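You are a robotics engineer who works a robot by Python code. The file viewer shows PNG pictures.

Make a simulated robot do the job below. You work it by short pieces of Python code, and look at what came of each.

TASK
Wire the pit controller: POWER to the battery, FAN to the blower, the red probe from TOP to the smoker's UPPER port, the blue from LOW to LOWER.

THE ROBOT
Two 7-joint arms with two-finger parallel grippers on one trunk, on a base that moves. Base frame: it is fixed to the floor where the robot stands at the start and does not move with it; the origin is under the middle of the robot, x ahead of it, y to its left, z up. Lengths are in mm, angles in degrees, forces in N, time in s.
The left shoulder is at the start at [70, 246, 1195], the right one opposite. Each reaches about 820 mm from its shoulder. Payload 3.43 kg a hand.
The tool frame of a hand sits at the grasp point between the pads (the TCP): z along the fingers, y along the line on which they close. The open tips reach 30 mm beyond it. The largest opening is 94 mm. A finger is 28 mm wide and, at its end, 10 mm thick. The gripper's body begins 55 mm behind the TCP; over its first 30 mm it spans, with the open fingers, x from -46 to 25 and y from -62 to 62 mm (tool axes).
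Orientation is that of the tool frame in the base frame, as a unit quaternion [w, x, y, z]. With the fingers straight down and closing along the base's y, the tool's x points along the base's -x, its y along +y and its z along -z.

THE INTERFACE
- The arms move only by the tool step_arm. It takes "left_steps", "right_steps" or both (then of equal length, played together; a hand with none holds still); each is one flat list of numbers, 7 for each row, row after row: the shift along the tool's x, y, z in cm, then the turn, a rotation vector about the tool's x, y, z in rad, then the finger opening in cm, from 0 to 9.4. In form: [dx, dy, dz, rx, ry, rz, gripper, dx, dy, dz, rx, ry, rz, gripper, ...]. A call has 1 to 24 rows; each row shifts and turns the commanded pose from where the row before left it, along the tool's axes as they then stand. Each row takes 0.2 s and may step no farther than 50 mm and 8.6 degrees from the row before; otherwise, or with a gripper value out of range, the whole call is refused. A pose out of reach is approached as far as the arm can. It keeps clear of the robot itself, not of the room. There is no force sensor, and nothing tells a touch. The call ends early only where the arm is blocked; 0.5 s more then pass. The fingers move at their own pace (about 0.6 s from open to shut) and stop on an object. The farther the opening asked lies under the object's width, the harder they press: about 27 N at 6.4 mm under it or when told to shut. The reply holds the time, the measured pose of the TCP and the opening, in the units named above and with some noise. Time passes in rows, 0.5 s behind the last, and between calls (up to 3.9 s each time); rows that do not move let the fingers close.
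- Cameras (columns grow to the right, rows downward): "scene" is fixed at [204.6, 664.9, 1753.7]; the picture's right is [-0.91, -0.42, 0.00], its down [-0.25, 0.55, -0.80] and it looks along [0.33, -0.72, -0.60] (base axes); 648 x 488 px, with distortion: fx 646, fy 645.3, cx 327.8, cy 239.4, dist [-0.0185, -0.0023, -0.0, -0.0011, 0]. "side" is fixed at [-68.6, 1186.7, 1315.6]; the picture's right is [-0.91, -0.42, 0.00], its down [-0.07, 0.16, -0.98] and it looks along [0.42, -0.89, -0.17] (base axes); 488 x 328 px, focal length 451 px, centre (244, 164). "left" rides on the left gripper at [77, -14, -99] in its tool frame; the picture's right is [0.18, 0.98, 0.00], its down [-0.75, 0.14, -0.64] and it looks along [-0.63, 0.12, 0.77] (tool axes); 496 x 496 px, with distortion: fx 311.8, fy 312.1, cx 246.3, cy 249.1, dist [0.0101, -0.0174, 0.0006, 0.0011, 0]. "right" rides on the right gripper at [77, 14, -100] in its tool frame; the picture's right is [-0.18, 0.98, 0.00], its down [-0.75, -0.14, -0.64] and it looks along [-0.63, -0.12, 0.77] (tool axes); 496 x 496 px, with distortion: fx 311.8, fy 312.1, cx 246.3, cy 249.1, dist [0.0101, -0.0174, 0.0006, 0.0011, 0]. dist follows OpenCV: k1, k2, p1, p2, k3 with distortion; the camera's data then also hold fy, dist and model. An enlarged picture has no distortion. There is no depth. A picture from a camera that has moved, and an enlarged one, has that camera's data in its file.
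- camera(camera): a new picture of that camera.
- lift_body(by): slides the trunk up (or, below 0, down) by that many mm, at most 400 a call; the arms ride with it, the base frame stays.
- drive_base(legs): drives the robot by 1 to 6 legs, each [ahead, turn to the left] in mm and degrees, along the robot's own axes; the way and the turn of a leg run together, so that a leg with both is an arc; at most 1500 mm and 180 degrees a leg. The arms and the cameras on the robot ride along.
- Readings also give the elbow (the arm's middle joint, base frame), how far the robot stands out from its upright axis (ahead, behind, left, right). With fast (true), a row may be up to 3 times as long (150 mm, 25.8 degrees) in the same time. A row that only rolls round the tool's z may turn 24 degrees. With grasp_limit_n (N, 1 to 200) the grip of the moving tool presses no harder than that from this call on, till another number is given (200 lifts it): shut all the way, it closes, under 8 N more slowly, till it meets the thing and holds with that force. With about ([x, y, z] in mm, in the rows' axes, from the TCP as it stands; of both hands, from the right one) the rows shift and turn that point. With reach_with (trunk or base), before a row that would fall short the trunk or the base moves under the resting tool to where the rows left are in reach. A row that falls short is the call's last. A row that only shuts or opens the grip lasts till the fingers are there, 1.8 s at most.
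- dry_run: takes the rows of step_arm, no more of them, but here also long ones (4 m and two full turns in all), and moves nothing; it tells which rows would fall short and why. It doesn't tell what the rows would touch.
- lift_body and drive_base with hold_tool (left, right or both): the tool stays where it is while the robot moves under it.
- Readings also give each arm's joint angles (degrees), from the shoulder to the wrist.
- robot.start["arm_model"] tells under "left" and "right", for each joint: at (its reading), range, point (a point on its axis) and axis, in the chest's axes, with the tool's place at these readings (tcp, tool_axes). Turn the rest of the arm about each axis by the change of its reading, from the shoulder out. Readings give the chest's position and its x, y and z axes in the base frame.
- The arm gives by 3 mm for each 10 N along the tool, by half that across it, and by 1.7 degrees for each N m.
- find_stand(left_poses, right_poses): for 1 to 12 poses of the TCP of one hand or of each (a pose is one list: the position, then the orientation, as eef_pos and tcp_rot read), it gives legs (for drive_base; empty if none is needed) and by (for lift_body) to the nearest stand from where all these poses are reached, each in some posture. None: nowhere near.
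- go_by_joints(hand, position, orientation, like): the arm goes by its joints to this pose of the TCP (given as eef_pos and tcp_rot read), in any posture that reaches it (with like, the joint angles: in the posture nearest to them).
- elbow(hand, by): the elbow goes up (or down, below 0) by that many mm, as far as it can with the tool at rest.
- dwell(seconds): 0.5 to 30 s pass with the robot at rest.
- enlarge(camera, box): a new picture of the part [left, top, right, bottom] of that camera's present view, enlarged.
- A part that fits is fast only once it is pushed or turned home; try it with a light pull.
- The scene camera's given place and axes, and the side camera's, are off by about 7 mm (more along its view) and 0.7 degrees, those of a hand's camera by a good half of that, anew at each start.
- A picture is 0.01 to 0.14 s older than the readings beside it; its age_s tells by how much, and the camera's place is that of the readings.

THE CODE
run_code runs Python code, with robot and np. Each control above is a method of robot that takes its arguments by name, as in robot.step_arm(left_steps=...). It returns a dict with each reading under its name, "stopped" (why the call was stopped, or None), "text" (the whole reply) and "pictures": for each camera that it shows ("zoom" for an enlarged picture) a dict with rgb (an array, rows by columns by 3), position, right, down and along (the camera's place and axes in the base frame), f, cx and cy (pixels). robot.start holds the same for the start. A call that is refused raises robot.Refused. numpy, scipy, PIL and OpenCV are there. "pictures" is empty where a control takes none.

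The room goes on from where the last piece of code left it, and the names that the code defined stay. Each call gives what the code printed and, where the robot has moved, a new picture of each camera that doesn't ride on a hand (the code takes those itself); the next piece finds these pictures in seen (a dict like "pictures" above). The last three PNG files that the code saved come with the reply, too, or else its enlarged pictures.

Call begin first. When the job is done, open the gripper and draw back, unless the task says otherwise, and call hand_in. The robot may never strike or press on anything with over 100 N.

Request:
begin()

```text
The code runs in /workdir/runs/start0.
clock: 0.0
left_eef_pos: [447.8, -17.2, 1226.7]
left_tcp_rot: [0.0, 0.0, 1.0, 0.001]
left_opening: 94.1
left_joint angles: [155.8, -2.0, 44.6, 81.9, 13.0, -95.1, 74.1]
left_elbow: [206.2, 214.3, 1452.6]
right_eef_pos: [333.7, -326.0, 1245.1]
right_tcp_rot: [0.001, 0.001, 1.0, 0.001]
right_opening: 93.8
right_joint angles: [169.6, 75.6, 49.9, 120.1, 7.4, -151.3, 108.2]
right_elbow: [103.6, -519.3, 1282.7]
trunk travel left (down, up): [-775.0, 65.0]
robot x, y, heading: [3.9, -0.8, 0.0]
stands out: [502.0, 272.0, 311.0, 595.0]
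chest position: [0.5, 0.0, 1194.9]
chest axes: [[1.0, 0.0, -0.0001], [0.0, 1.0, 0.0002], [0.0001, -0.0002, 1.0]]
at 0 s; pictures: scene, side
```

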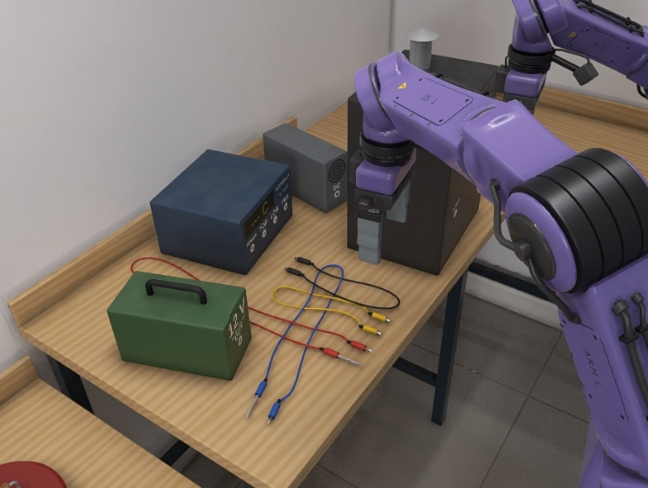

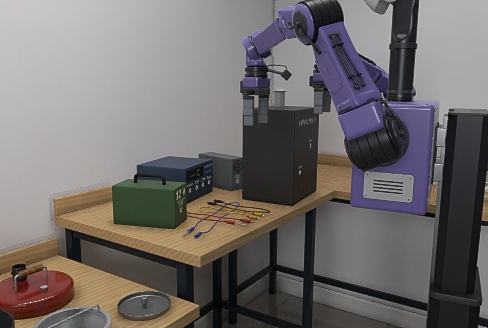

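```python
import json
from PIL import Image
print(robot.start.keys())
print(robot.start['arm_model'])
print(robot.start['text'])
def save(p,name,scale=1):
    im=Image.fromarray(np.asarray(p['rgb']).astype(np.uint8))
    if scale!=1: im=im.resize((int(im.width*scale),int(im.height*scale)),Image.LANCZOS)
    im.save(name)
r=robot.enlarge(camera='scene',box=[220,230,420,430]); save(r['pictures']['zoom'],'a.png'); z1=r['pictures']['zoom']
print({k:v for k,v in z1.items() if k!='rgb'}, z1['rgb'].shape)
r=robot.enlarge(camera='scene',box=[210,130,370,290]); save(r['pictures']['zoom'],'b.png'); z2=r['pictures']['zoom']
r=robot.enlarge(camera='side',box=[160,90,330,260]); save(r['pictures']['zoom'],'c.png'); z3=r['pictures']['zoom']
```

```text
dict_keys(['stopped', 'text', 'clock', 'left_eef_pos', 'left_tcp_rot', 'left_opening', 'left_joint angles', 'left_elbow', 'right_eef_pos', 'right_tcp_rot', 'right_opening', 'right_joint angles', 'right_elbow', 'trunk travel left (down, up)', 'robot x, y, heading', 'stands out', 'chest position', 'chest axes', 'pictures', 'arm_model'])
{'left': {'at': [155.85, -1.98, 44.61, 81.95, 13.05, -95.14, 74.05], 'range': [[-66.0, 170.0], [-23.0, 147.0], [-147.0, 147.0], [2.0, 144.0], [-164.0, 164.0], [-164.0, 164.0], [-172.0, 172.0]], 'point': [[69.9, 177.3, 0.0], [69.9, 246.5, 0.0], [105.4, 243.5, 79.2], [207.2, 215.7, 254.8], [290.5, 142.7, 263.3], [447.6, -16.4, 221.9], [447.6, -16.5, 166.9]], 'axis': [[0.0, -1.0, 0.0002], [-0.9125, 0.0001, 0.4091], [-0.4089, 0.0344, -0.912], [0.6509, 0.7114, -0.265], [-0.6906, 0.6998, 0.1824], [-0.8329, -0.2376, 0.4999], [-0.0005, 0.0004, 1.0]], 'slides': [False, False, False, False, False, False, False], 'tcp': [447.7, -16.5, 31.9], 'tool_axes': [[-1.0, 0.0002, -0.0005], [0.0002, 1.0, -0.0004], [0.0005, -0.0004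, -1.0]]}, 'right': {'at': [169.6, 75.63, 49.94, 120.06, 7.45, -151.25, 108.19], 'range': [[-66.0, 170.0], [-23.0, 147.0], [-147.0, 147.0], [2.0, 144.0], [-164.0, 164.0], [-164.0, 164.0], [-172.0, 172.0]], 'point': [[69.9, -176.9, 0.1], [69.9, -246.1, 0.1], [73.8, -330.2, 21.3], [105.6, -520.9, 89.0], [186.8, -473.4, 148.1], [332.6, -325.6, 241.0], [332.7, -325.6, 186.0]], 'axis': [[0.0, -1.0, 0.0002], [0.9836, 0.0, -0.1804], [0.0448, -0.9687, 0.2443], [-0.6403, 0.1599, 0.7513], [0.6413, 0.6497, 0.4083], [0.823, 0.2711, -0.4991], [0.0011, 0.0005, -1.0]], 'slides': [False, False, False, False, False, False, False], 'tcp': [332.8, -325.6, 51.0], 'tool_axes': [[-1.0, -0.0006, -0.0011], [-0.0006, 1.0, 0.0005], [0.0011, 0.0005, -1.0]]}}
clock: 0.0
left_eef_pos: [447.8, -17.2, 1226.7]
left_tcp_rot: [0.0, 0.0, 1.0, 0.001]
left_opening: 94.1
left_joint angles: [155.8, -2.0, 44.6, 81.9, 13.0, -95.1, 74.1]
left_elbow: [206.2, 214.3, 1452.6]
right_eef_pos: [333.7, -326.0, 1245.1]
right_tcp_rot: [0.001, 0.001, 1.0, 0.001]
right_opening: 93.8
right_joint angles: [169.6, 75.6, 49.9, 120.1, 7.4, -151.3, 108.2]
right_elbow: [103.6, -519.3, 1282.7]
trunk travel left (down, up): [-775.0, 65.0]
robot x, y, heading: [3.9, -0.8, 0.0]
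stands out: [502.0, 272.0, 311.0, 595.0]
chest position: [0.5, 0.0, 1194.9]
chest axes: [[1.0, 0.0, -0.0001], [0.0, 1.0, 0.0002], [0.0001, -0.0002, 1.0]]
{'position': array([ 204.6,  664.9, 1753.7]), 'right': array([-0.9088, -0.4172,  0.    ]), 'down': array([-0.2518,  0.5486, -0.7973]), 'along': array([ 0.3326, -0.7246, -0.6036]), 'f': 1569.6, 'cx': 342.6, 'cy': 22.8, 'age_s': 0.061} (488, 648, 3)
at 0 s; pictures: a.png, b.png, c.png
```

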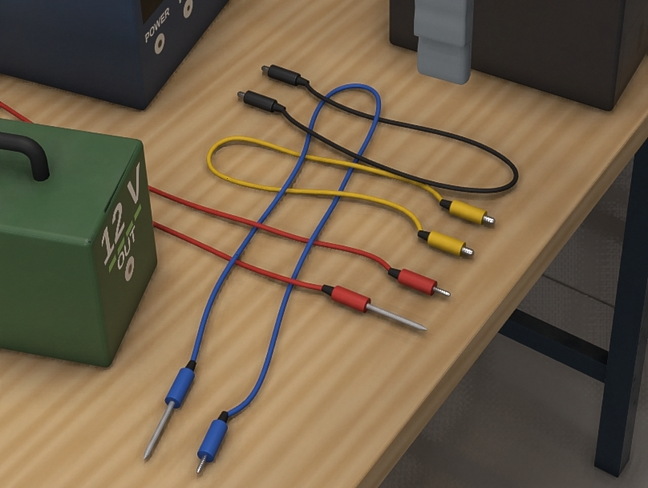

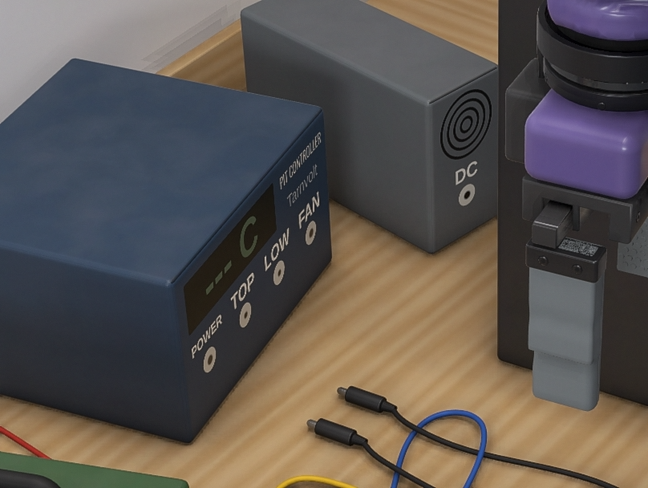

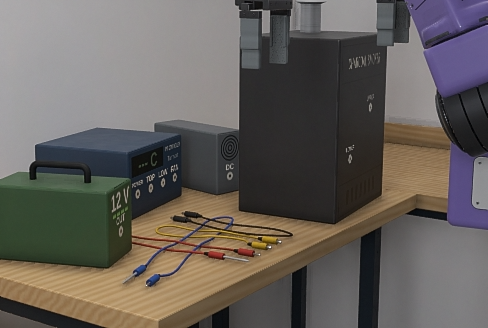

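```python
r=robot.camera(camera='left'); pl=r['pictures']['left']; save(pl,'a.png',2)
print({k:v for k,v in pl.items() if k!='rgb'})
r=robot.camera(camera='right'); pr=r['pictures']['right']; save(pr,'b.png',2)
print({k:v for k,v in pr.items() if k!='rgb'})
print({k:v for k,v in robot.start['pictures']['scene'].items() if k!='rgb'})
print({k:v for k,v in robot.start['pictures']['side'].items() if k!='rgb'})
r=robot.camera(camera='scene'); ps=r['pictures']['scene']; save(ps,'c.png',2)
```

```text
{'position': array([ 370.5,  -31.8, 1326.4]), 'right': array([-1.838e-01,  9.830e-01, -1.000e-04]), 'down': array([0.7536, 0.141 , 0.6421]), 'along': array([ 0.6311,  0.1179, -0.7666]), 'f': 311.8, 'cx': 246.3, 'cy': 249.1, 'fy': 312.1, 'dist': array([ 0.0101, -0.0174,  0.0006,  0.0011,  0.    ]), 'model': 'radial', 'age_s': 0.022}
{'position': array([ 254.9, -312.4, 1344.4]), 'right': array([1.838e-01, 9.829e-01, 3.000e-04]), 'down': array([ 0.7537, -0.1411,  0.6419]), 'along': array([ 0.631 , -0.1178, -0.7668]), 'f': 311.8, 'cx': 246.3, 'cy': 249.1, 'fy': 312.1, 'dist': array([ 0.0101, -0.0174,  0.0006,  0.0011,  0.    ]), 'model': 'radial', 'age_s': 0.044}
{'position': array([ 204.6,  664.9, 1753.7]), 'right': array([-0.9088, -0.4172,  0.    ]), 'down': array([-0.2518,  0.5486, -0.7973]), 'along': array([ 0.3326, -0.7246, -0.6036]), 'f': 646.0, 'cx': 327.8, 'cy': 239.4, 'fy': 645.3, 'dist': array([-0.0185, -0.0023, -0.    , -0.0011,  0.    ]), 'model': 'radial', 'age_s': 0.061}
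{'position': array([ -68.6, 1186.7, 1315.6]), 'right': array([-0.9068, -0.4216,  0.    ]), 'down': array([-0.0738,  0.1587, -0.9846]), 'along': array([ 0.4151, -0.8928, -0.175 ]), 'f': 450.6, 'cx': 244.0, 'cy': 164.0, 'age_s': 0.049}
at 0 s; pictures: a.png, b.png, c.png
```

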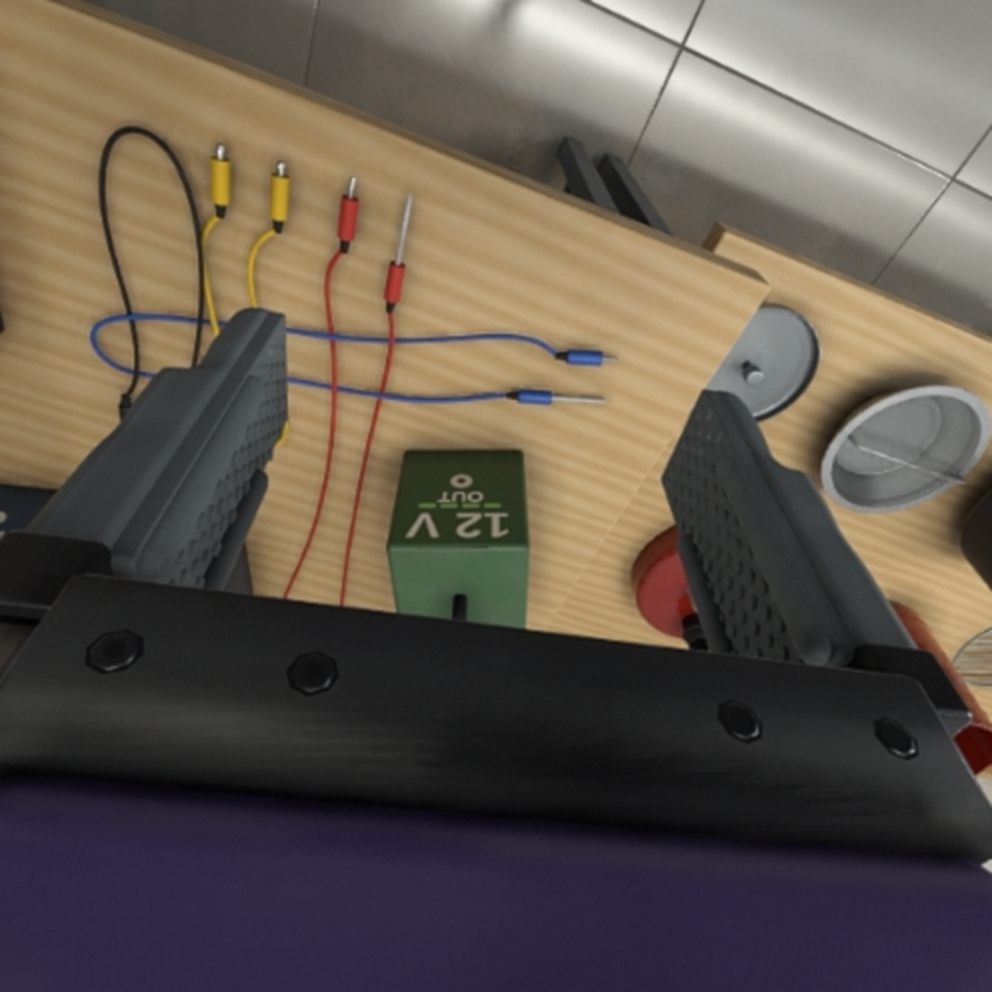

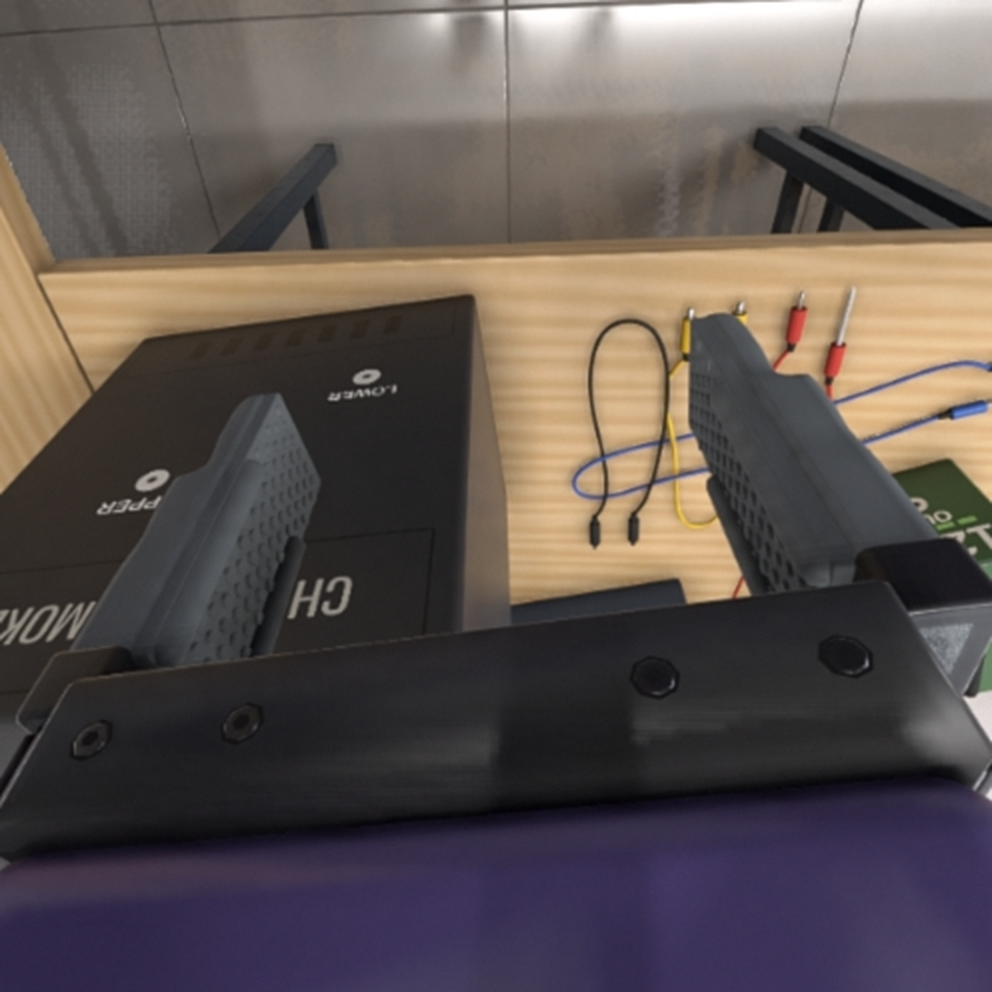

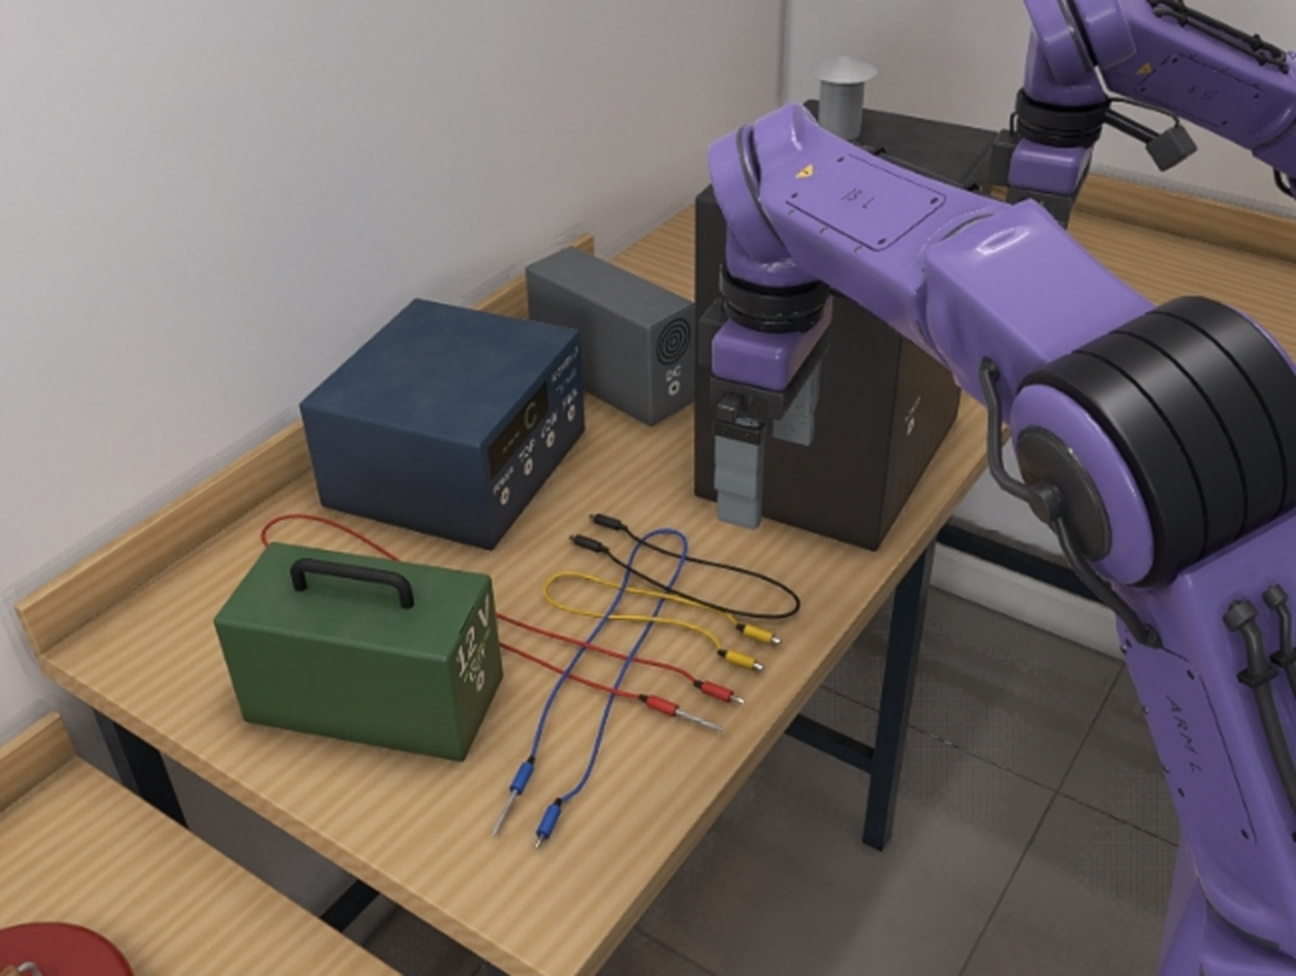

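```python
import cv2
from scipy.spatial.transform import Rotation as Rot
np.set_printoptions(precision=2,suppress=True,linewidth=160)
def ray(p,u,v):
    f=p['f']; fy=p.get('fy',f)
    if 'dist' in p and p['dist'] is not None:
        K=np.array([[f,0,p['cx']],[0,fy,p['cy']],[0,0,1.]])
        x,y=cv2.undistortPoints(np.array([[[u,v]]],float),K,np.array(p['dist'],float))[0,0]
    else: x,y=(u-p['cx'])/f,(v-p['cy'])/fy
    d=x*np.array(p['right'])+y*np.array(p['down'])+np.array(p['along'])
    return np.array(p['position'],float),d/np.linalg.norm(d)
def proj(p,X):
    X=np.atleast_2d(np.array(X,float))-p['position']
    c=np.stack([X@p['right'],X@p['down'],X@p['along']],1)
    f=p['f']; fy=p.get('fy',f)
    K=np.array([[f,0,p['cx']],[0,fy,p['cy']],[0,0,1.]])
    d=np.array(p['dist'],float) if 'dist' in p else np.zeros(5)
    return cv2.projectPoints(c,np.zeros(3),np.zeros(3),K,d)[0].reshape(-1,2).squeeze()
def tri(*obs):
    A=np.zeros((3,3));b=np.zeros(3);rs=[ray(*o) for o in obs]
    for o,d in rs:
        M=np.eye(3)-np.outer(d,d);A+=M;b+=M@o
    X=np.linalg.solve(A,b)
    return X,np.array([np.linalg.norm(np.cross(X-o,d)) for o,d in rs])
def onz(p,u,v,z):
    o,d=ray(p,u,v); return o+d*(z-o[2])/d[2]
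def h(u,v,s=2): return ((u+.5)/s-.5,(v+.5)/s-.5)
pts={'redplug':[(pl,349,217),(pr,796,326),(ps,715,691)],
'redprobe':[(pl,395,283),(pr,835,359),(ps,662,706)],
'redtip':[(pl,410,196),(pr,853,288),(ps,723,729)],
'blueprobe':[(pl,534,397),(pr,967,409),(ps,521,777)],
'blueplug':[(pl,585,358),(ps,548,820)],
'yel1':[(pl,221,182),(ps,758,635)],
'yel2':[(pl,280,199),(ps,740,659)],
'blk1':[(pr,595,530),(ps,607,522)],
'blk2':[(pr,634,527),(ps,588,543)],
'batt':[(pl,461,481),(ps,480,682)],
'lower':[(pr,367,376),(ps,910,428)],
'smokercorner':[(pr,473,295),(ps,876,549)],
}
for k,v in pts.items():
    print(k,*tri(*[(p,*h(a,b)) for p,a,b in v]))
```

```text
redplug [ 507.83 -111.75  877.15] [7.78 3.87 6.07]
redprobe [545.74 -76.27 876.25] [8.46 3.71 6.29]
redtip [484.98 -72.29 876.69] [9.14 3.93 7.29]
blueprobe [621.14  46.73 873.99] [7.13 3.91 3.85]
blueplug [576.28  80.39 882.43] [5.23 5.23]
yel1 [ 492.9  -181.76  898.01] [6.19 6.19]
yel2 [ 496.71 -145.76  897.26] [6.05 6.05]
blk1 [ 699.55 -290.38  880.22] [2.33 2.33]
blk2 [ 702.55 -251.24  879.94] [2.06 2.06]
batt [682.83   1.11 924.76] [3.64 3.64]
lower [ 421.33 -421.26 1005.47] [2.45 2.45]
smokercorner [ 427.45 -360.02  890.14] [3.63 3.63]
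at 0 s; pictures: none, as the robot has not moved
```

```python
import pickle,time
ST={}
def upd(r):
    for k,v in r.items():
        if k not in('pictures','text'): ST[k]=v
    return r
upd(r)
def q2R(q): return Rot.from_quat([q[1],q[2],q[3],q[0]]).as_matrix()
def R2q(R):
    x,y,z,w=Rot.from_matrix(R).as_quat(); return [float(w),float(x),float(y),float(z)]
def pose(hd): return np.array(ST[hd+'_eef_pos'],float),q2R(ST[hd+'_tcp_rot'])
def Rz(a): return Rot.from_euler('z',a,degrees=True).as_matrix()
def Ry(a): return Rot.from_euler('y',a,degrees=True).as_matrix()
def Rx(a): return Rot.from_euler('x',a,degrees=True).as_matrix()
R0=np.diag([-1.,1,-1])
def TR(yaw,tilt,flip=False):
    R=Rz(yaw)@Ry(-tilt)@R0
    return R@Rz(180) if flip else R
GR={'left':9.4,'right':9.4}
def mkrows(p0,Ra,wps,g,step=35,astep=7.5):
    rows=[];p=p0.copy();R=Ra.copy()
    for p1,R1 in wps:
        p1=np.array(p1,float)
        if R1 is None: R1=R
        rv=Rot.from_matrix(R.T@R1).as_rotvec()
        n=max(1,int(np.ceil(np.linalg.norm(p1-p)/step)),int(np.ceil(np.degrees(np.linalg.norm(rv))/astep)))
        d=(p1-p)/n
        for i in range(n):
            rows.append(list(R.T@d/10)+list(rv/n)+[g])
            R=R@Rot.from_rotvec(rv/n).as_matrix()
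        p=p1
    return rows
def flat(rows): return [float(x) for r_ in rows for x in r_]
def play(hd,rows,**kw):
    for i in range(0,len(rows),24):
        r=upd(robot.step_arm(**{hd+'_steps':flat(rows[i:i+24])},**kw))
        if r['stopped']: print('STOPPED',r['stopped']); break
    return r
def path(hd,wps,g=None,step=35,astep=7.5,quiet=False,**kw):
    if g is not None: GR[hd]=g
    p,R=pose(hd)
    r=play(hd,mkrows(p,R,wps,GR[hd],step,astep),**kw)
    p,R2=pose(hd); R1=wps[-1][1] if wps[-1][1] is not None else R
    if not quiet: print(hd,'at',p,'err',p-np.array(wps[-1][0]),'rot err',np.degrees(Rot.from_matrix(R2@R1.T).as_rotvec()),'open',ST[hd+'_opening'])
    return r
def move(hd,p,R=None,**kw): return path(hd,[(p,R)],**kw)
def dry(hd,wps):
    p,R=pose(hd); rows=mkrows(p,R,wps,GR[hd],step=1e4,astep=170)
    r=robot.dry_run(**{hd+'_steps':flat(rows)}); print(r['text']); return r
VIEWS=[]
def snap(cam,name=None,scale=2):
    r=upd(robot.camera(camera=cam)); p=r['pictures'][cam]
    if cam in('left','right'): p['tcp']=pose(cam)
    p['cam']=cam; p['id']=len(VIEWS); VIEWS.append(p)
    if name: save(p,name,scale)
    return p
def zoom(cam,box,name=None,scale=1):
    r=upd(robot.enlarge(camera=cam,box=[float(b) for b in box])); p=r['pictures']['zoom']
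    if cam in('left','right'): p['tcp']=pose(cam)
    p['cam']=cam; p['id']=len(VIEWS); VIEWS.append(p)
    if name: save(p,name,scale)
    return p
v0=snap('left'); v1=snap('right')
r=move('left',[600,-130,1130],TR(-10,15))
print(r['text'])
v=snap('left','a.png'); print(v['id'])
```

```text
Traceback (most recent call last):
  File "code4", line 64, in <module>
    v0=snap('left'); v1=snap('right')
  File "code4", line 54, in snap
    if cam in('left','right'): p['tcp']=pose(cam)
                                        ~~~~^^^^^
  File "code4", line 12, in pose
    def pose(hd): return np.array(ST[hd+'_eef_pos'],float),q2R(ST[hd+'_tcp_rot'])
                                  ~~^^^^^^^^^^^^^^^
KeyError: 'left_eef_pos'
at 0 s; pictures: none, as the robot has not moved
```

```python
print(r.keys(), r['text'])
upd(robot.start)
v0=snap('left'); v1=snap('right')
r=move('left',[600,-130,1130],TR(-10,15))
print(r['text'], r['pictures'].keys())
v=snap('left','a.png'); print(v['id'])
```

```text
dict_keys(['stopped', 'text', 'taken', 'pictures']) taken
left at [ 599.8 -129.1 1130. ] err [-0.2  0.9  0. ] rot err [-0.31  0.26  0.23] open 94.1
clock: 2.7
left_eef_pos: [599.8, -129.1, 1130.0]
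left_tcp_rot: [0.128, 0.084, 0.988, -0.014]
left_opening: 94.1
left_joint angles: [112.3, -20.7, 66.5, 32.3, -32.7, -96.5, 69.3]
left_elbow: [315.6, 118.9, 1284.2]
right_eef_pos: [333.8, -326.3, 1245.0]
right_tcp_rot: [0.001, 0.001, 1.0, 0.001]
right_opening: 93.8
right_joint angles: [169.6, 75.6, 49.9, 120.0, 7.5, -151.3, 108.2]
right_elbow: [103.6, -519.3, 1282.7]
left joints allow a turn about the tool's z of: [250.0, -50.0]
trunk travel left (down, up): [-775.0, 65.0]
robot x, y, heading: [3.9, -0.8, 0.0]
stands out: [631.0, 272.0, 316.0, 594.0]
chest position: [0.5, 0.0, 1194.5]
chest axes: [[1.0, 0.0, 0.0], [0.0, 1.0, 0.0001], [0.0, -0.0001, 1.0]] dict_keys([])
2
at 3 s; pictures: scene, side, a.png
```

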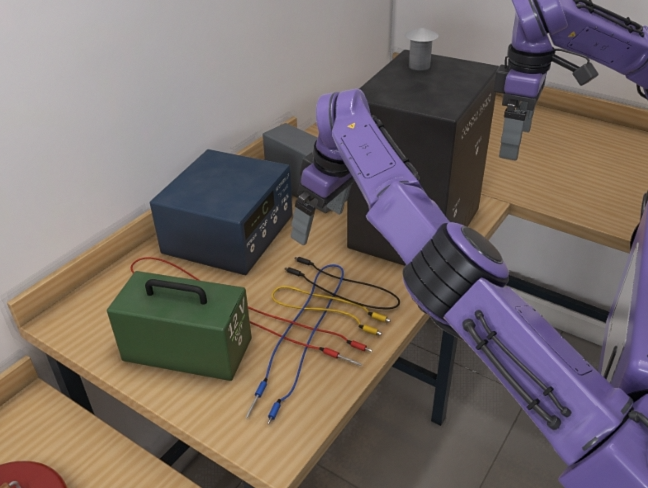

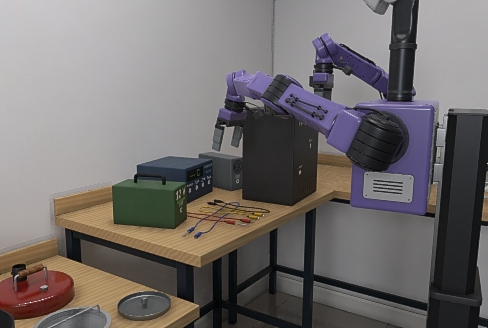

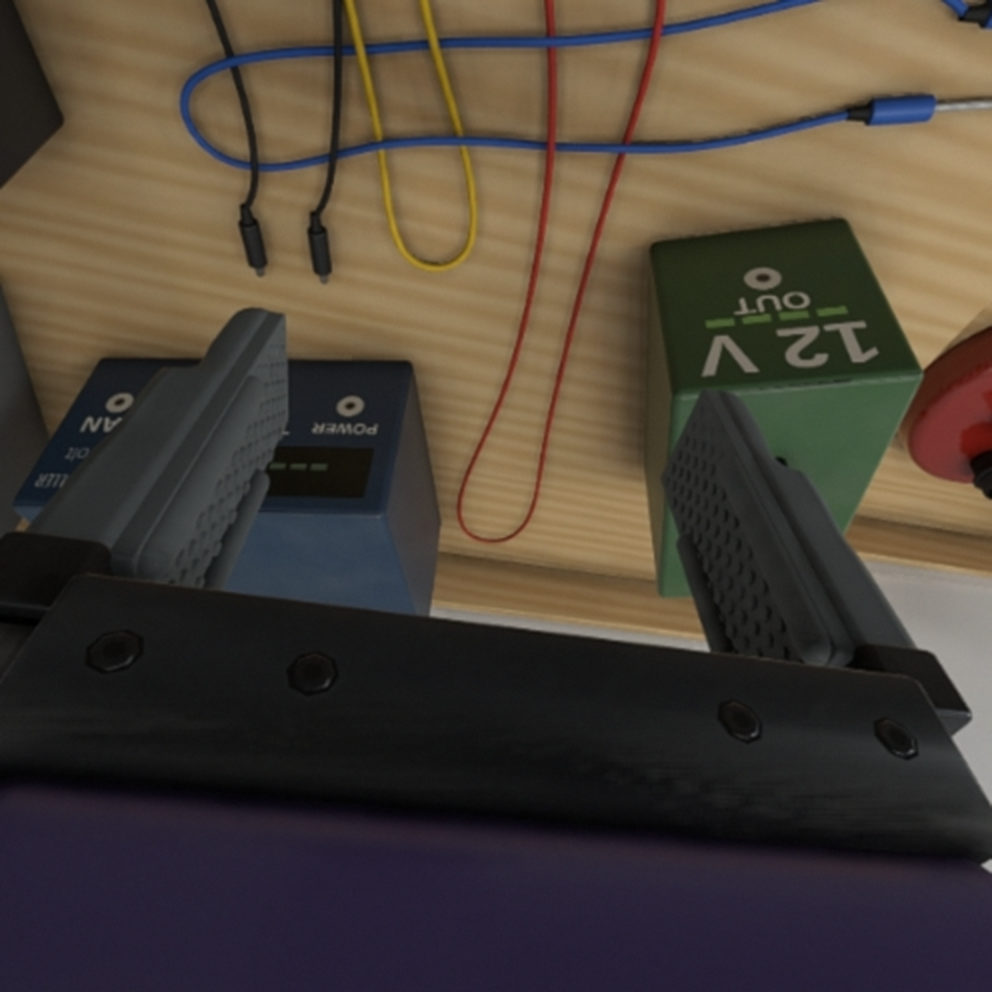

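```python
z=zoom('left',[80,0,230,150],'a.png',2); print(z['rgb'].shape,z['id'])
z=zoom('left',[220,0,370,150],'b.png',2)
z=zoom('scene',[275,245,405,345],'c.png',2)
```

```text
(496, 496, 3) 3
at 3 s; pictures: a.png, b.png, c.png
```

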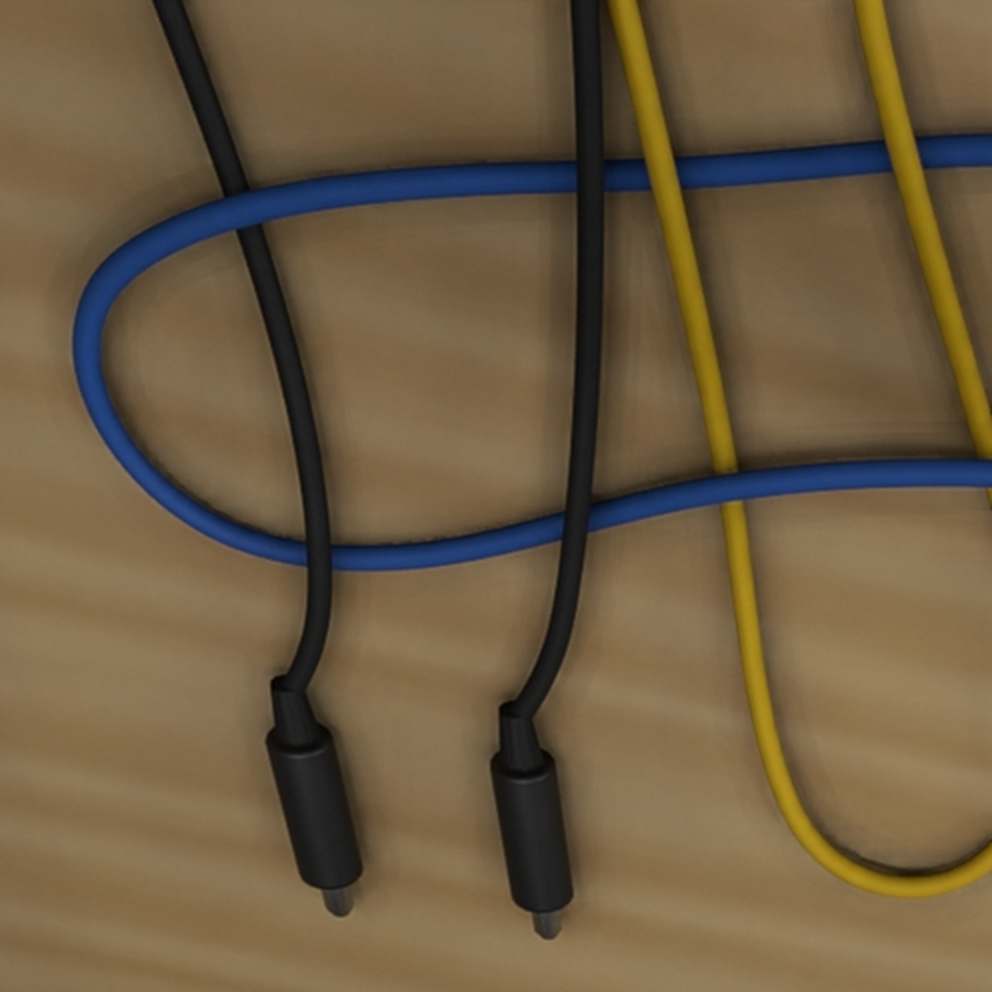

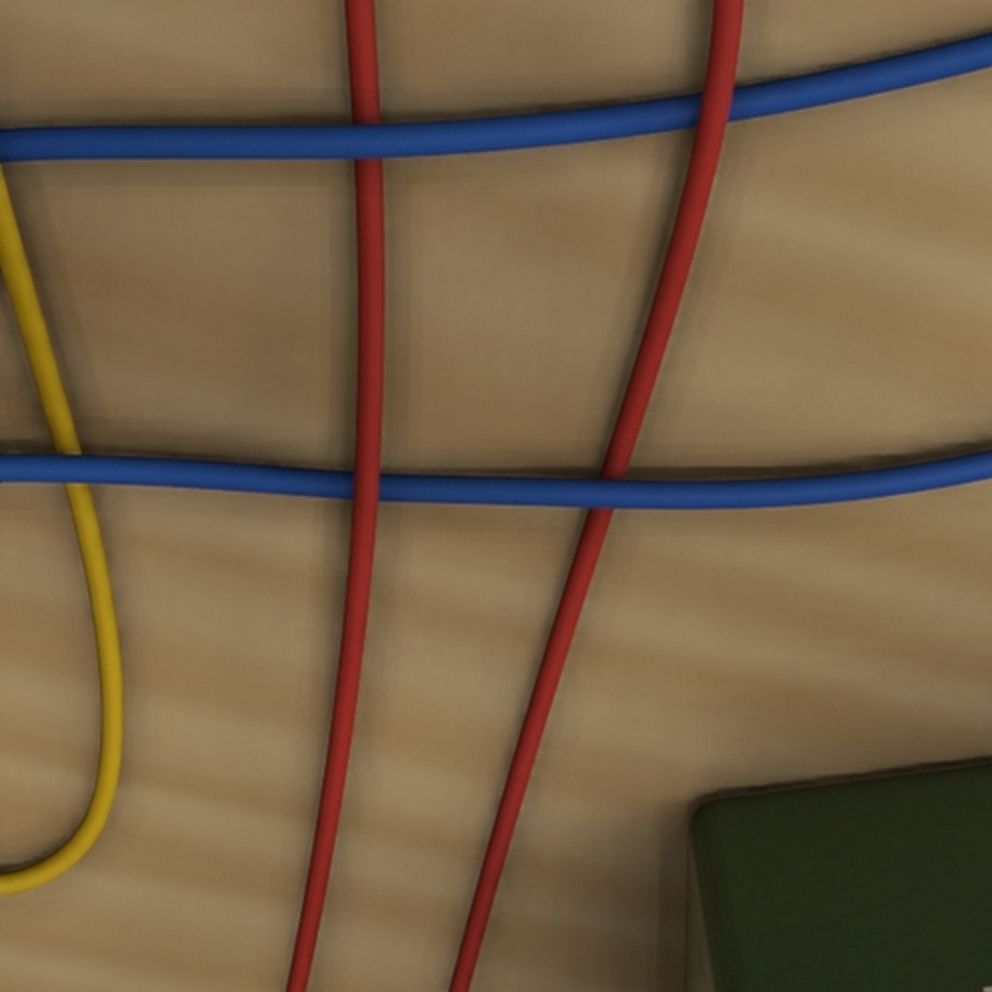

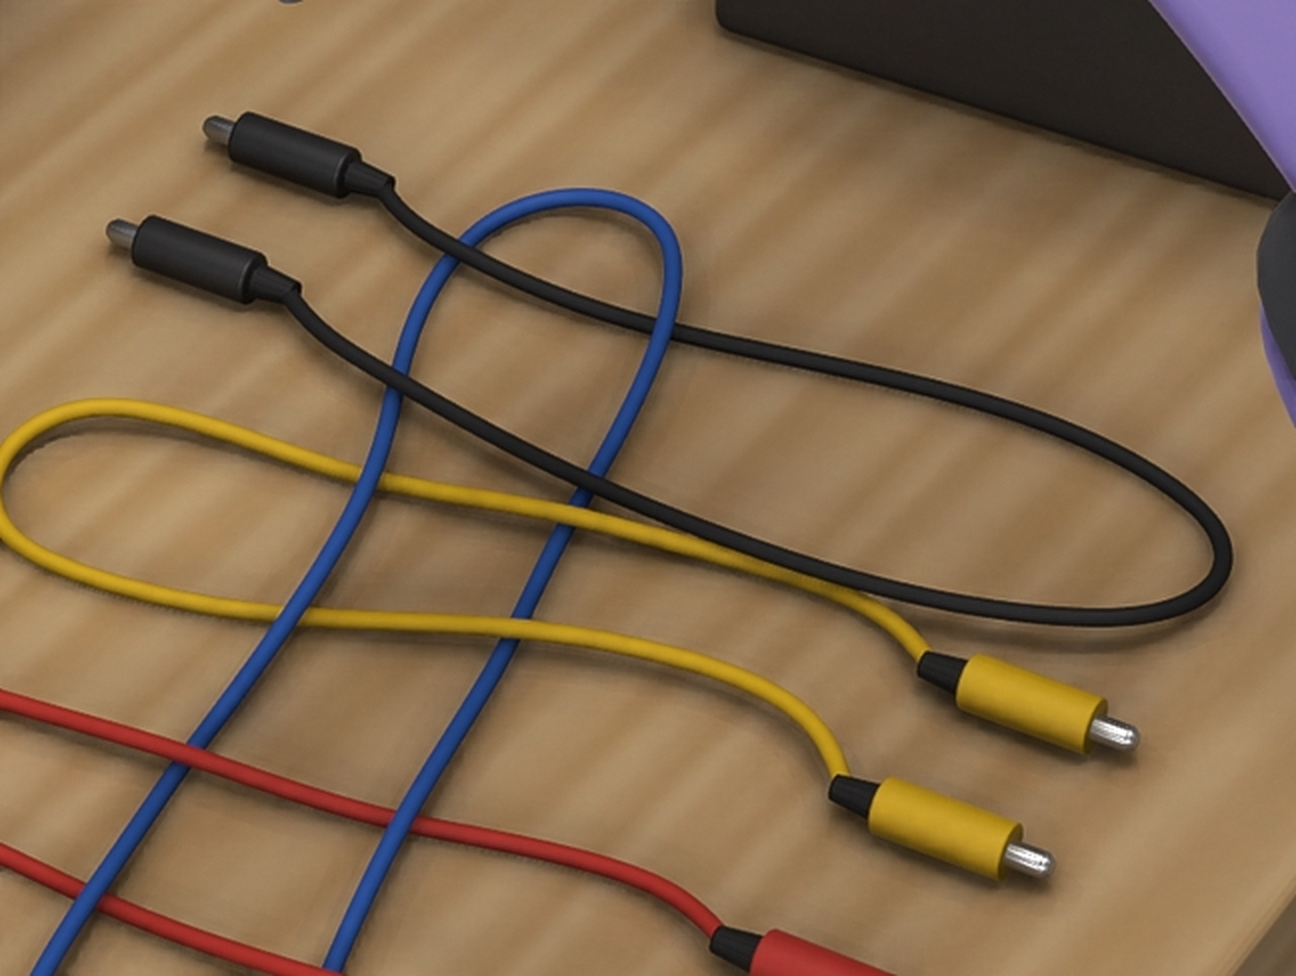

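```python
v2=VIEWS[2]
def zb(u,v): return (u,v)
for k,o in {'POWER':[(v2,*h(350,406)),(z2,209.5,359)],'FAN':[(v2,*h(120,402)),(z2,311,232)],'OUT':[(v2,*h(762,278)),(z1,129.5,268)],
 'ctl bottom L':[(v2,*h(412,362)),(z2,192,443)],'ctl top L':[(v2,*h(383,513)),(z2,174,287)],'ctl bot R':[(v2,*h(102,359)),(z2,331,261)],
 'smk back':[(v2,*h(63,121)),(ps,*h(696,494))]}.items(): print(k,*tri(*o))
for k,uv in {'blower front L':(431,253),'blower front R':(498,218)}.items(): print(k,onz(z2,*uv,872))
print(tri((z2,466.5,195),(z3,229,176)))
move('left',[620,-200,1090],TR(-30,30))
v=snap('left','a.png'); print(v['id'])
print(ST['left_joint angles'],ST['left_elbow'])
```

```text
POWER [ 786.31 -228.63  933.46] [0.08 0.08]
FAN [ 781.24 -370.29  947.39] [3.53 3.53]
OUT [686.25  -2.9  921.62] [4.82 4.82]
ctl bottom L [ 785.48 -194.35  888.23] [2.61 2.61]
ctl top L [ 786.7  -195.65 1014.11] [0.87 0.87]
ctl bot R [ 780.12 -396.28  908.33] [1.16 1.16]
smk back [ 618.69 -326.57  924.45] [5.25 5.25]
blower front L [ 739.72 -486.04  872.  ]
blower front R [ 711.42 -553.36  872.  ]
(array([ 738.75, -515.64,  907.36]), array([14.7, 14.7]))
left at [ 618.1 -191.5 1094.8] err [-1.9  8.5  4.8] rot err [0.79 1.29 2.43] open 94.1
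6
[93.0, -22.9, 101.3, 32.8, -85.5, -86.3, 54.1] [327.7, 106.6, 1220.0]
at 5 s; pictures: scene, side, a.png
```

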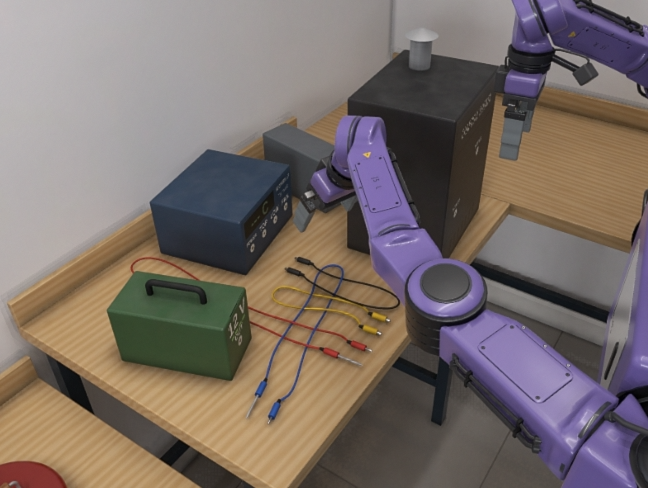

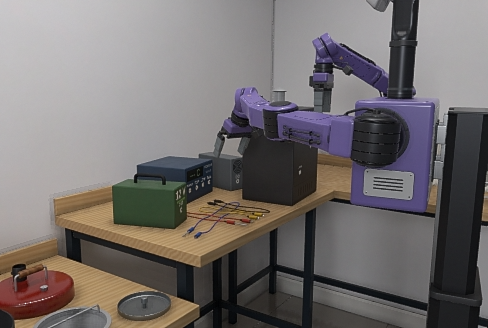

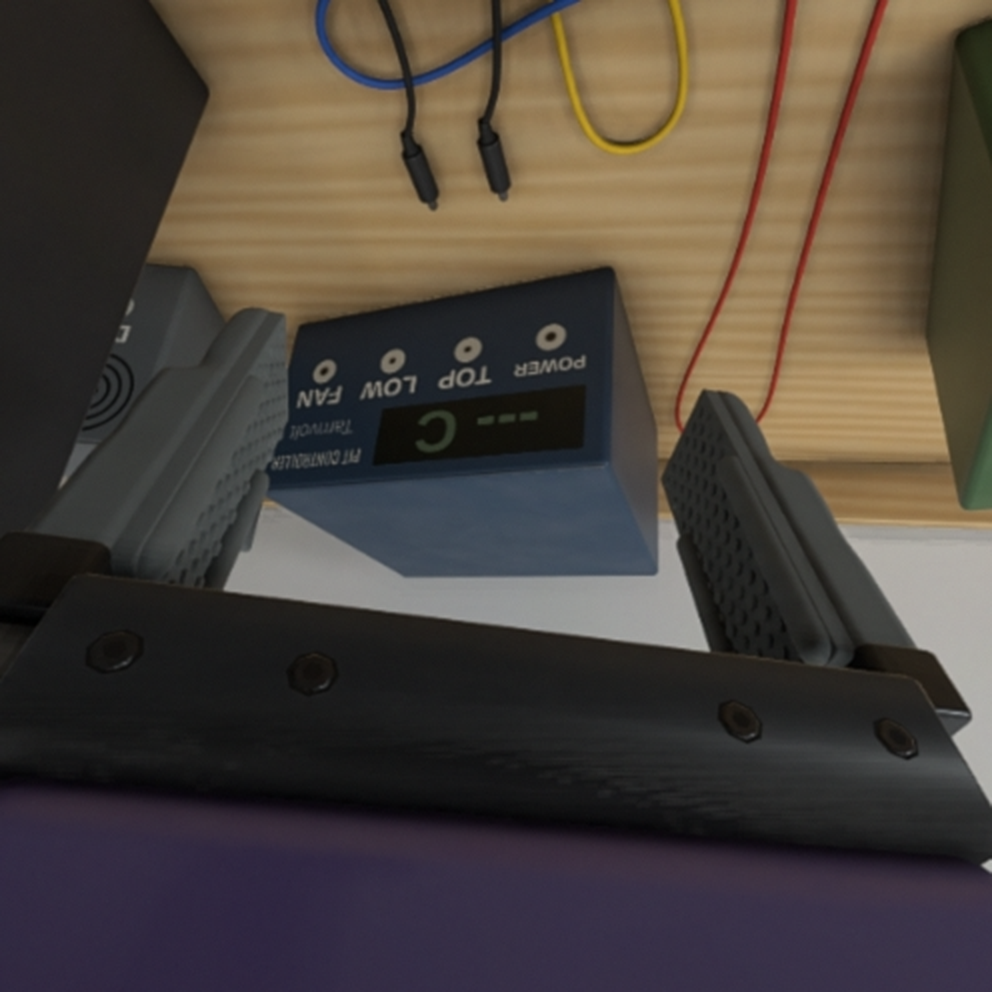

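```python
v6=VIEWS[6]
for i in range(3):
    p=robot.camera(camera='left')['pictures']['left']; print(p['position'],p['along']*100,p['right']*100)
def findring(img,near=None):
    g=cv2.GaussianBlur(np.asarray(img).astype(np.uint8).min(2),(0,0),1.2).astype(float)
    H,W=g.shape
    if near is None: near=(W/2,H/2)
    best=None
    lo=np.percentile(g,30); hi=np.percentile(g,99.5)
    for fr in (.5,.65,.35):
        m=(g>lo+(hi-lo)*fr).astype(np.uint8)
        cs,hh=cv2.findContours(m,cv2.RETR_CCOMP,cv2.CHAIN_APPROX_NONE)
        for i,c in enumerate(cs):
            if hh[0][i][3]!=-1 or hh[0][i][2]==-1 or len(c)<40: continue
            ch=[cs[j] for j in range(len(cs)) if hh[0][j][3]==i]
            ch=max(ch,key=cv2.contourArea)
            if len(ch)<10: continue
            e=cv2.fitEllipse(c); A=cv2.contourArea(c); a=cv2.contourArea(ch)
            if abs(A/(np.pi*e[1][0]*e[1][1]/4)-1)>.02 or not(.04<a/A<.3): continue
            e2=cv2.fitEllipse(ch)
            d=np.hypot(e[0][0]-near[0],e[0][1]-near[1])
            if best is None or d<best[0]: best=(d,e,e2)
        if best: break
    return best
OBS=[]
def ringobs(cam,name,uv,half=16,rec=True):
    u,v=uv; W,H=(496,496) if cam in('left','right') else ((648,488) if cam=='scene' else (488,328))
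    if not(5<u<W-5 and 5<v<H-5): return None
    box=[max(0,u-half),max(0,v-half),min(W,u+half),min(H,v+half)]
    z=zoom(cam,box)
    b=findring(z['rgb'])
    if b is None: return None
    o=dict(cam=cam,name=name,p={k:v for k,v in z.items() if k!='rgb'},uv=b[1][0],ell=b[1],hole=b[2],id=z['id'])
    if rec: OBS.append(o)
    return o
def sheet(ids,name,size=248,cols=4,marks=None):
    ims=[]
    for n,i in enumerate(ids):
        im=np.ascontiguousarray(np.asarray(VIEWS[i]['rgb']).astype(np.uint8)).copy()
        if marks: 
            cv2.ellipse(im,marks[n]['ell'],(0,255,0),1); cv2.ellipse(im,marks[n]['hole'],(255,0,0),1); cv2.putText(im,marks[n]['name'],(5,40),0,1.3,(255,255,0),3)
        ims.append(cv2.resize(im,(size,size),interpolation=cv2.INTER_AREA))
    while len(ims)%cols: ims.append(np.zeros_like(ims[0]))
    Image.fromarray(np.vstack([np.hstack(ims[i:i+cols]) for i in range(0,len(ims),cols)])).save(name)
os_=[ringobs('left',n,h(*uv),20) for n,uv in [('POWER',(551,337)),('TOP',(467,349)),('LOW',(392,361)),('FAN',(324,371))]]
for o in os_: print(o and (o['name'],o['ell'],o['hole'],o['p']['f']))
sheet([o['id'] for o in os_ if o],'a.png',496,2,[o for o in os_ if o])
```

```text
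[ 509.7 -151.2 1144.7] [ 86.95 -32.32 -37.34] [31.28 94.55 -9.01]
[ 509.7 -151.2 1144.7] [ 86.95 -32.32 -37.34] [31.28 94.55 -9.01]
[ 509.7 -151.2 1144.7] [ 86.95 -32.32 -37.34] [31.28 94.55 -9.01]
('POWER', ((250.31813049316406, 252.2181854248047), (142.9578094482422, 187.74197387695312), 60.03245162963867), ((248.3863067626953, 249.45831298828125), (59.79035186767578, 80.33637237548828), 61.182064056396484), 3863.9)
('TOP', ((256.42144775390625, 255.79798889160156), (130.62196350097656, 175.79347229003906), 52.96074295043945), ((254.69468688964844, 252.8594207763672), (40.843936920166016, 56.30214309692383), 56.22136306762695), 3863.9)
('LOW', ((254.6073455810547, 251.95037841796875), (119.1303482055664, 167.0758056640625), 47.82145309448242), ((252.16453552246094, 249.25469970703125), (35.239173889160156, 47.741458892822266), 50.998661041259766), 3863.9)
('FAN', ((253.03175354003906, 253.93153381347656), (108.59220123291016, 159.87158203125), 44.407981872558594), ((250.6645050048828, 251.58157348632812), (44.1091194152832, 63.09405517578125), 46.48745346069336), 3863.9)
at 5 s; pictures: a.png
```

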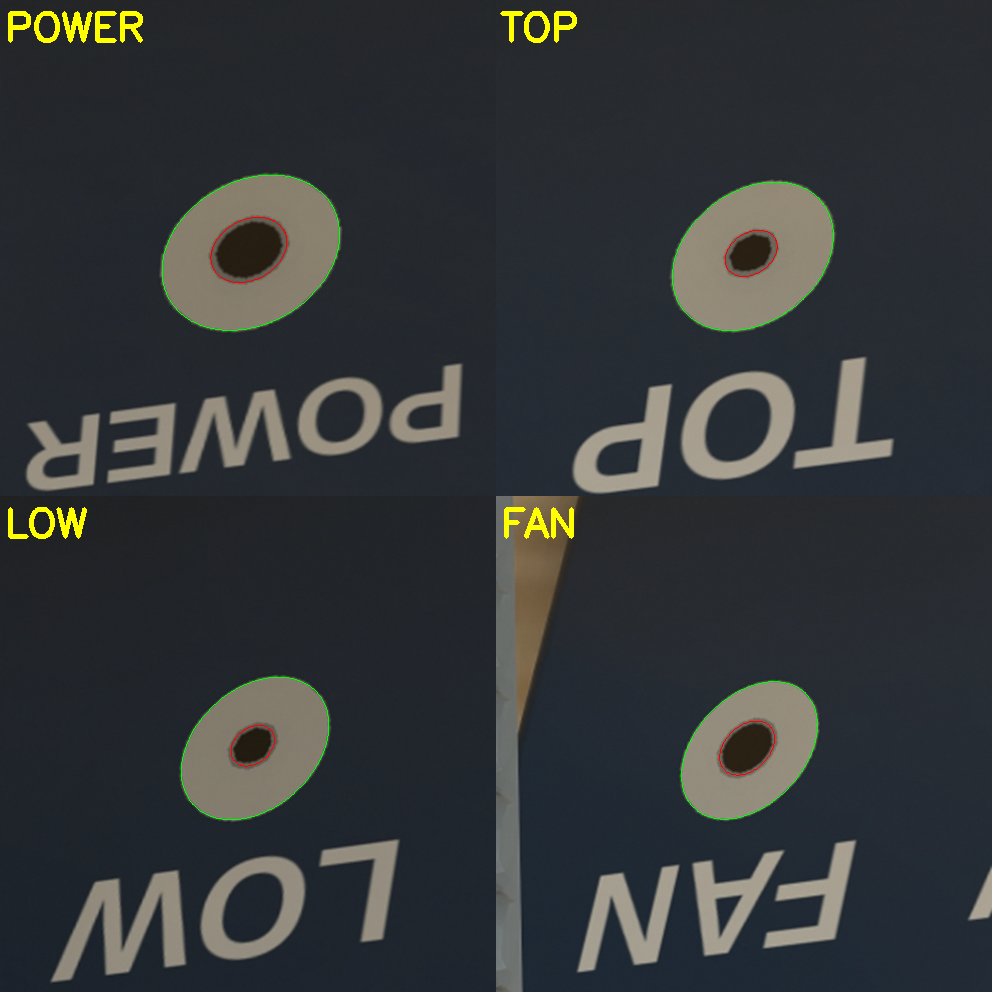

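```python
PT={'POWER':np.array([786,-229,933.]),'FAN':np.array([781,-370,938.]),'OUT':np.array([686,-2,922.]),'DC':np.array([725,-490,930.]),'LOWER':np.array([421,-421,1005.])}
PT['TOP']=(2*PT['POWER']+PT['FAN'])/3; PT['LOW']=(PT['POWER']+2*PT['FAN'])/3
def survey(cam,names,half=20,name=None):
    p=snap(cam,name); out=[]
    for n in names:
        if (PT[n]-p['position'])@p['along']<30: continue
        uv=proj(p,PT[n]); o=ringobs(cam,n,uv,half)
        if o: out.append(o)
    print('view',p['id'],[(o['name'],np.round(np.array(o['uv'])-248).tolist()) for o in out])
    return out
N=['POWER','TOP','LOW','FAN','OUT']
allo=[]
move('left',[640,-110,1100],TR(-25,35)); allo+=survey('left',N)
move('left',[600,-20,1100],TR(-25,35)); allo+=survey('left',N,name='a.png')
move('left',[520,-60,1080],TR(0,40)); allo+=survey('left',N)
move('left',[560,-100,1130],TR(10,40)); allo+=survey('left',N,name='b.png')
sheet([o['id'] for o in allo],'c.png',200,5,allo)
```

```text
left at [ 637.9 -110.5 1100.6] err [-2.1 -0.5  0.6] rot err [-0.15  0.21 -0.14] open 94.1
view 11 [('POWER', [78.0, -16.0]), ('TOP', [71.0, -4.0]), ('LOW', [78.0, 4.0]), ('FAN', [92.0, 10.0])]
left at [ 600.   -17.6 1100.6] err [0.  2.4 0.6] rot err [-0.01 -0.16 -0.05] open 94.1
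view 16 [('POWER', [118.0, -63.0]), ('LOW', [114.0, -47.0]), ('FAN', [124.0, -41.0]), ('OUT', [111.0, -0.0])]
left at [ 522.4  -58.9 1078.8] err [ 2.4  1.1 -1.2] rot err [ 0.03 -0.13  0.25] open 94.1
view 22 [('POWER', [62.0, -103.0]), ('TOP', [42.0, -108.0]), ('LOW', [-5.0, -115.0]), ('OUT', [42.0, -31.0])]
left at [ 559.1 -104.  1130.8] err [-0.9 -4.   0.8] rot err [ 0.37  0.51 -0.08] open 94.1
view 27 [('POWER', [-9.0, -67.0]), ('TOP', [-41.0, -71.0]), ('OUT', [-30.0, 5.0])]
at 10 s; pictures: scene, side, a.png, b.png, c.png
```

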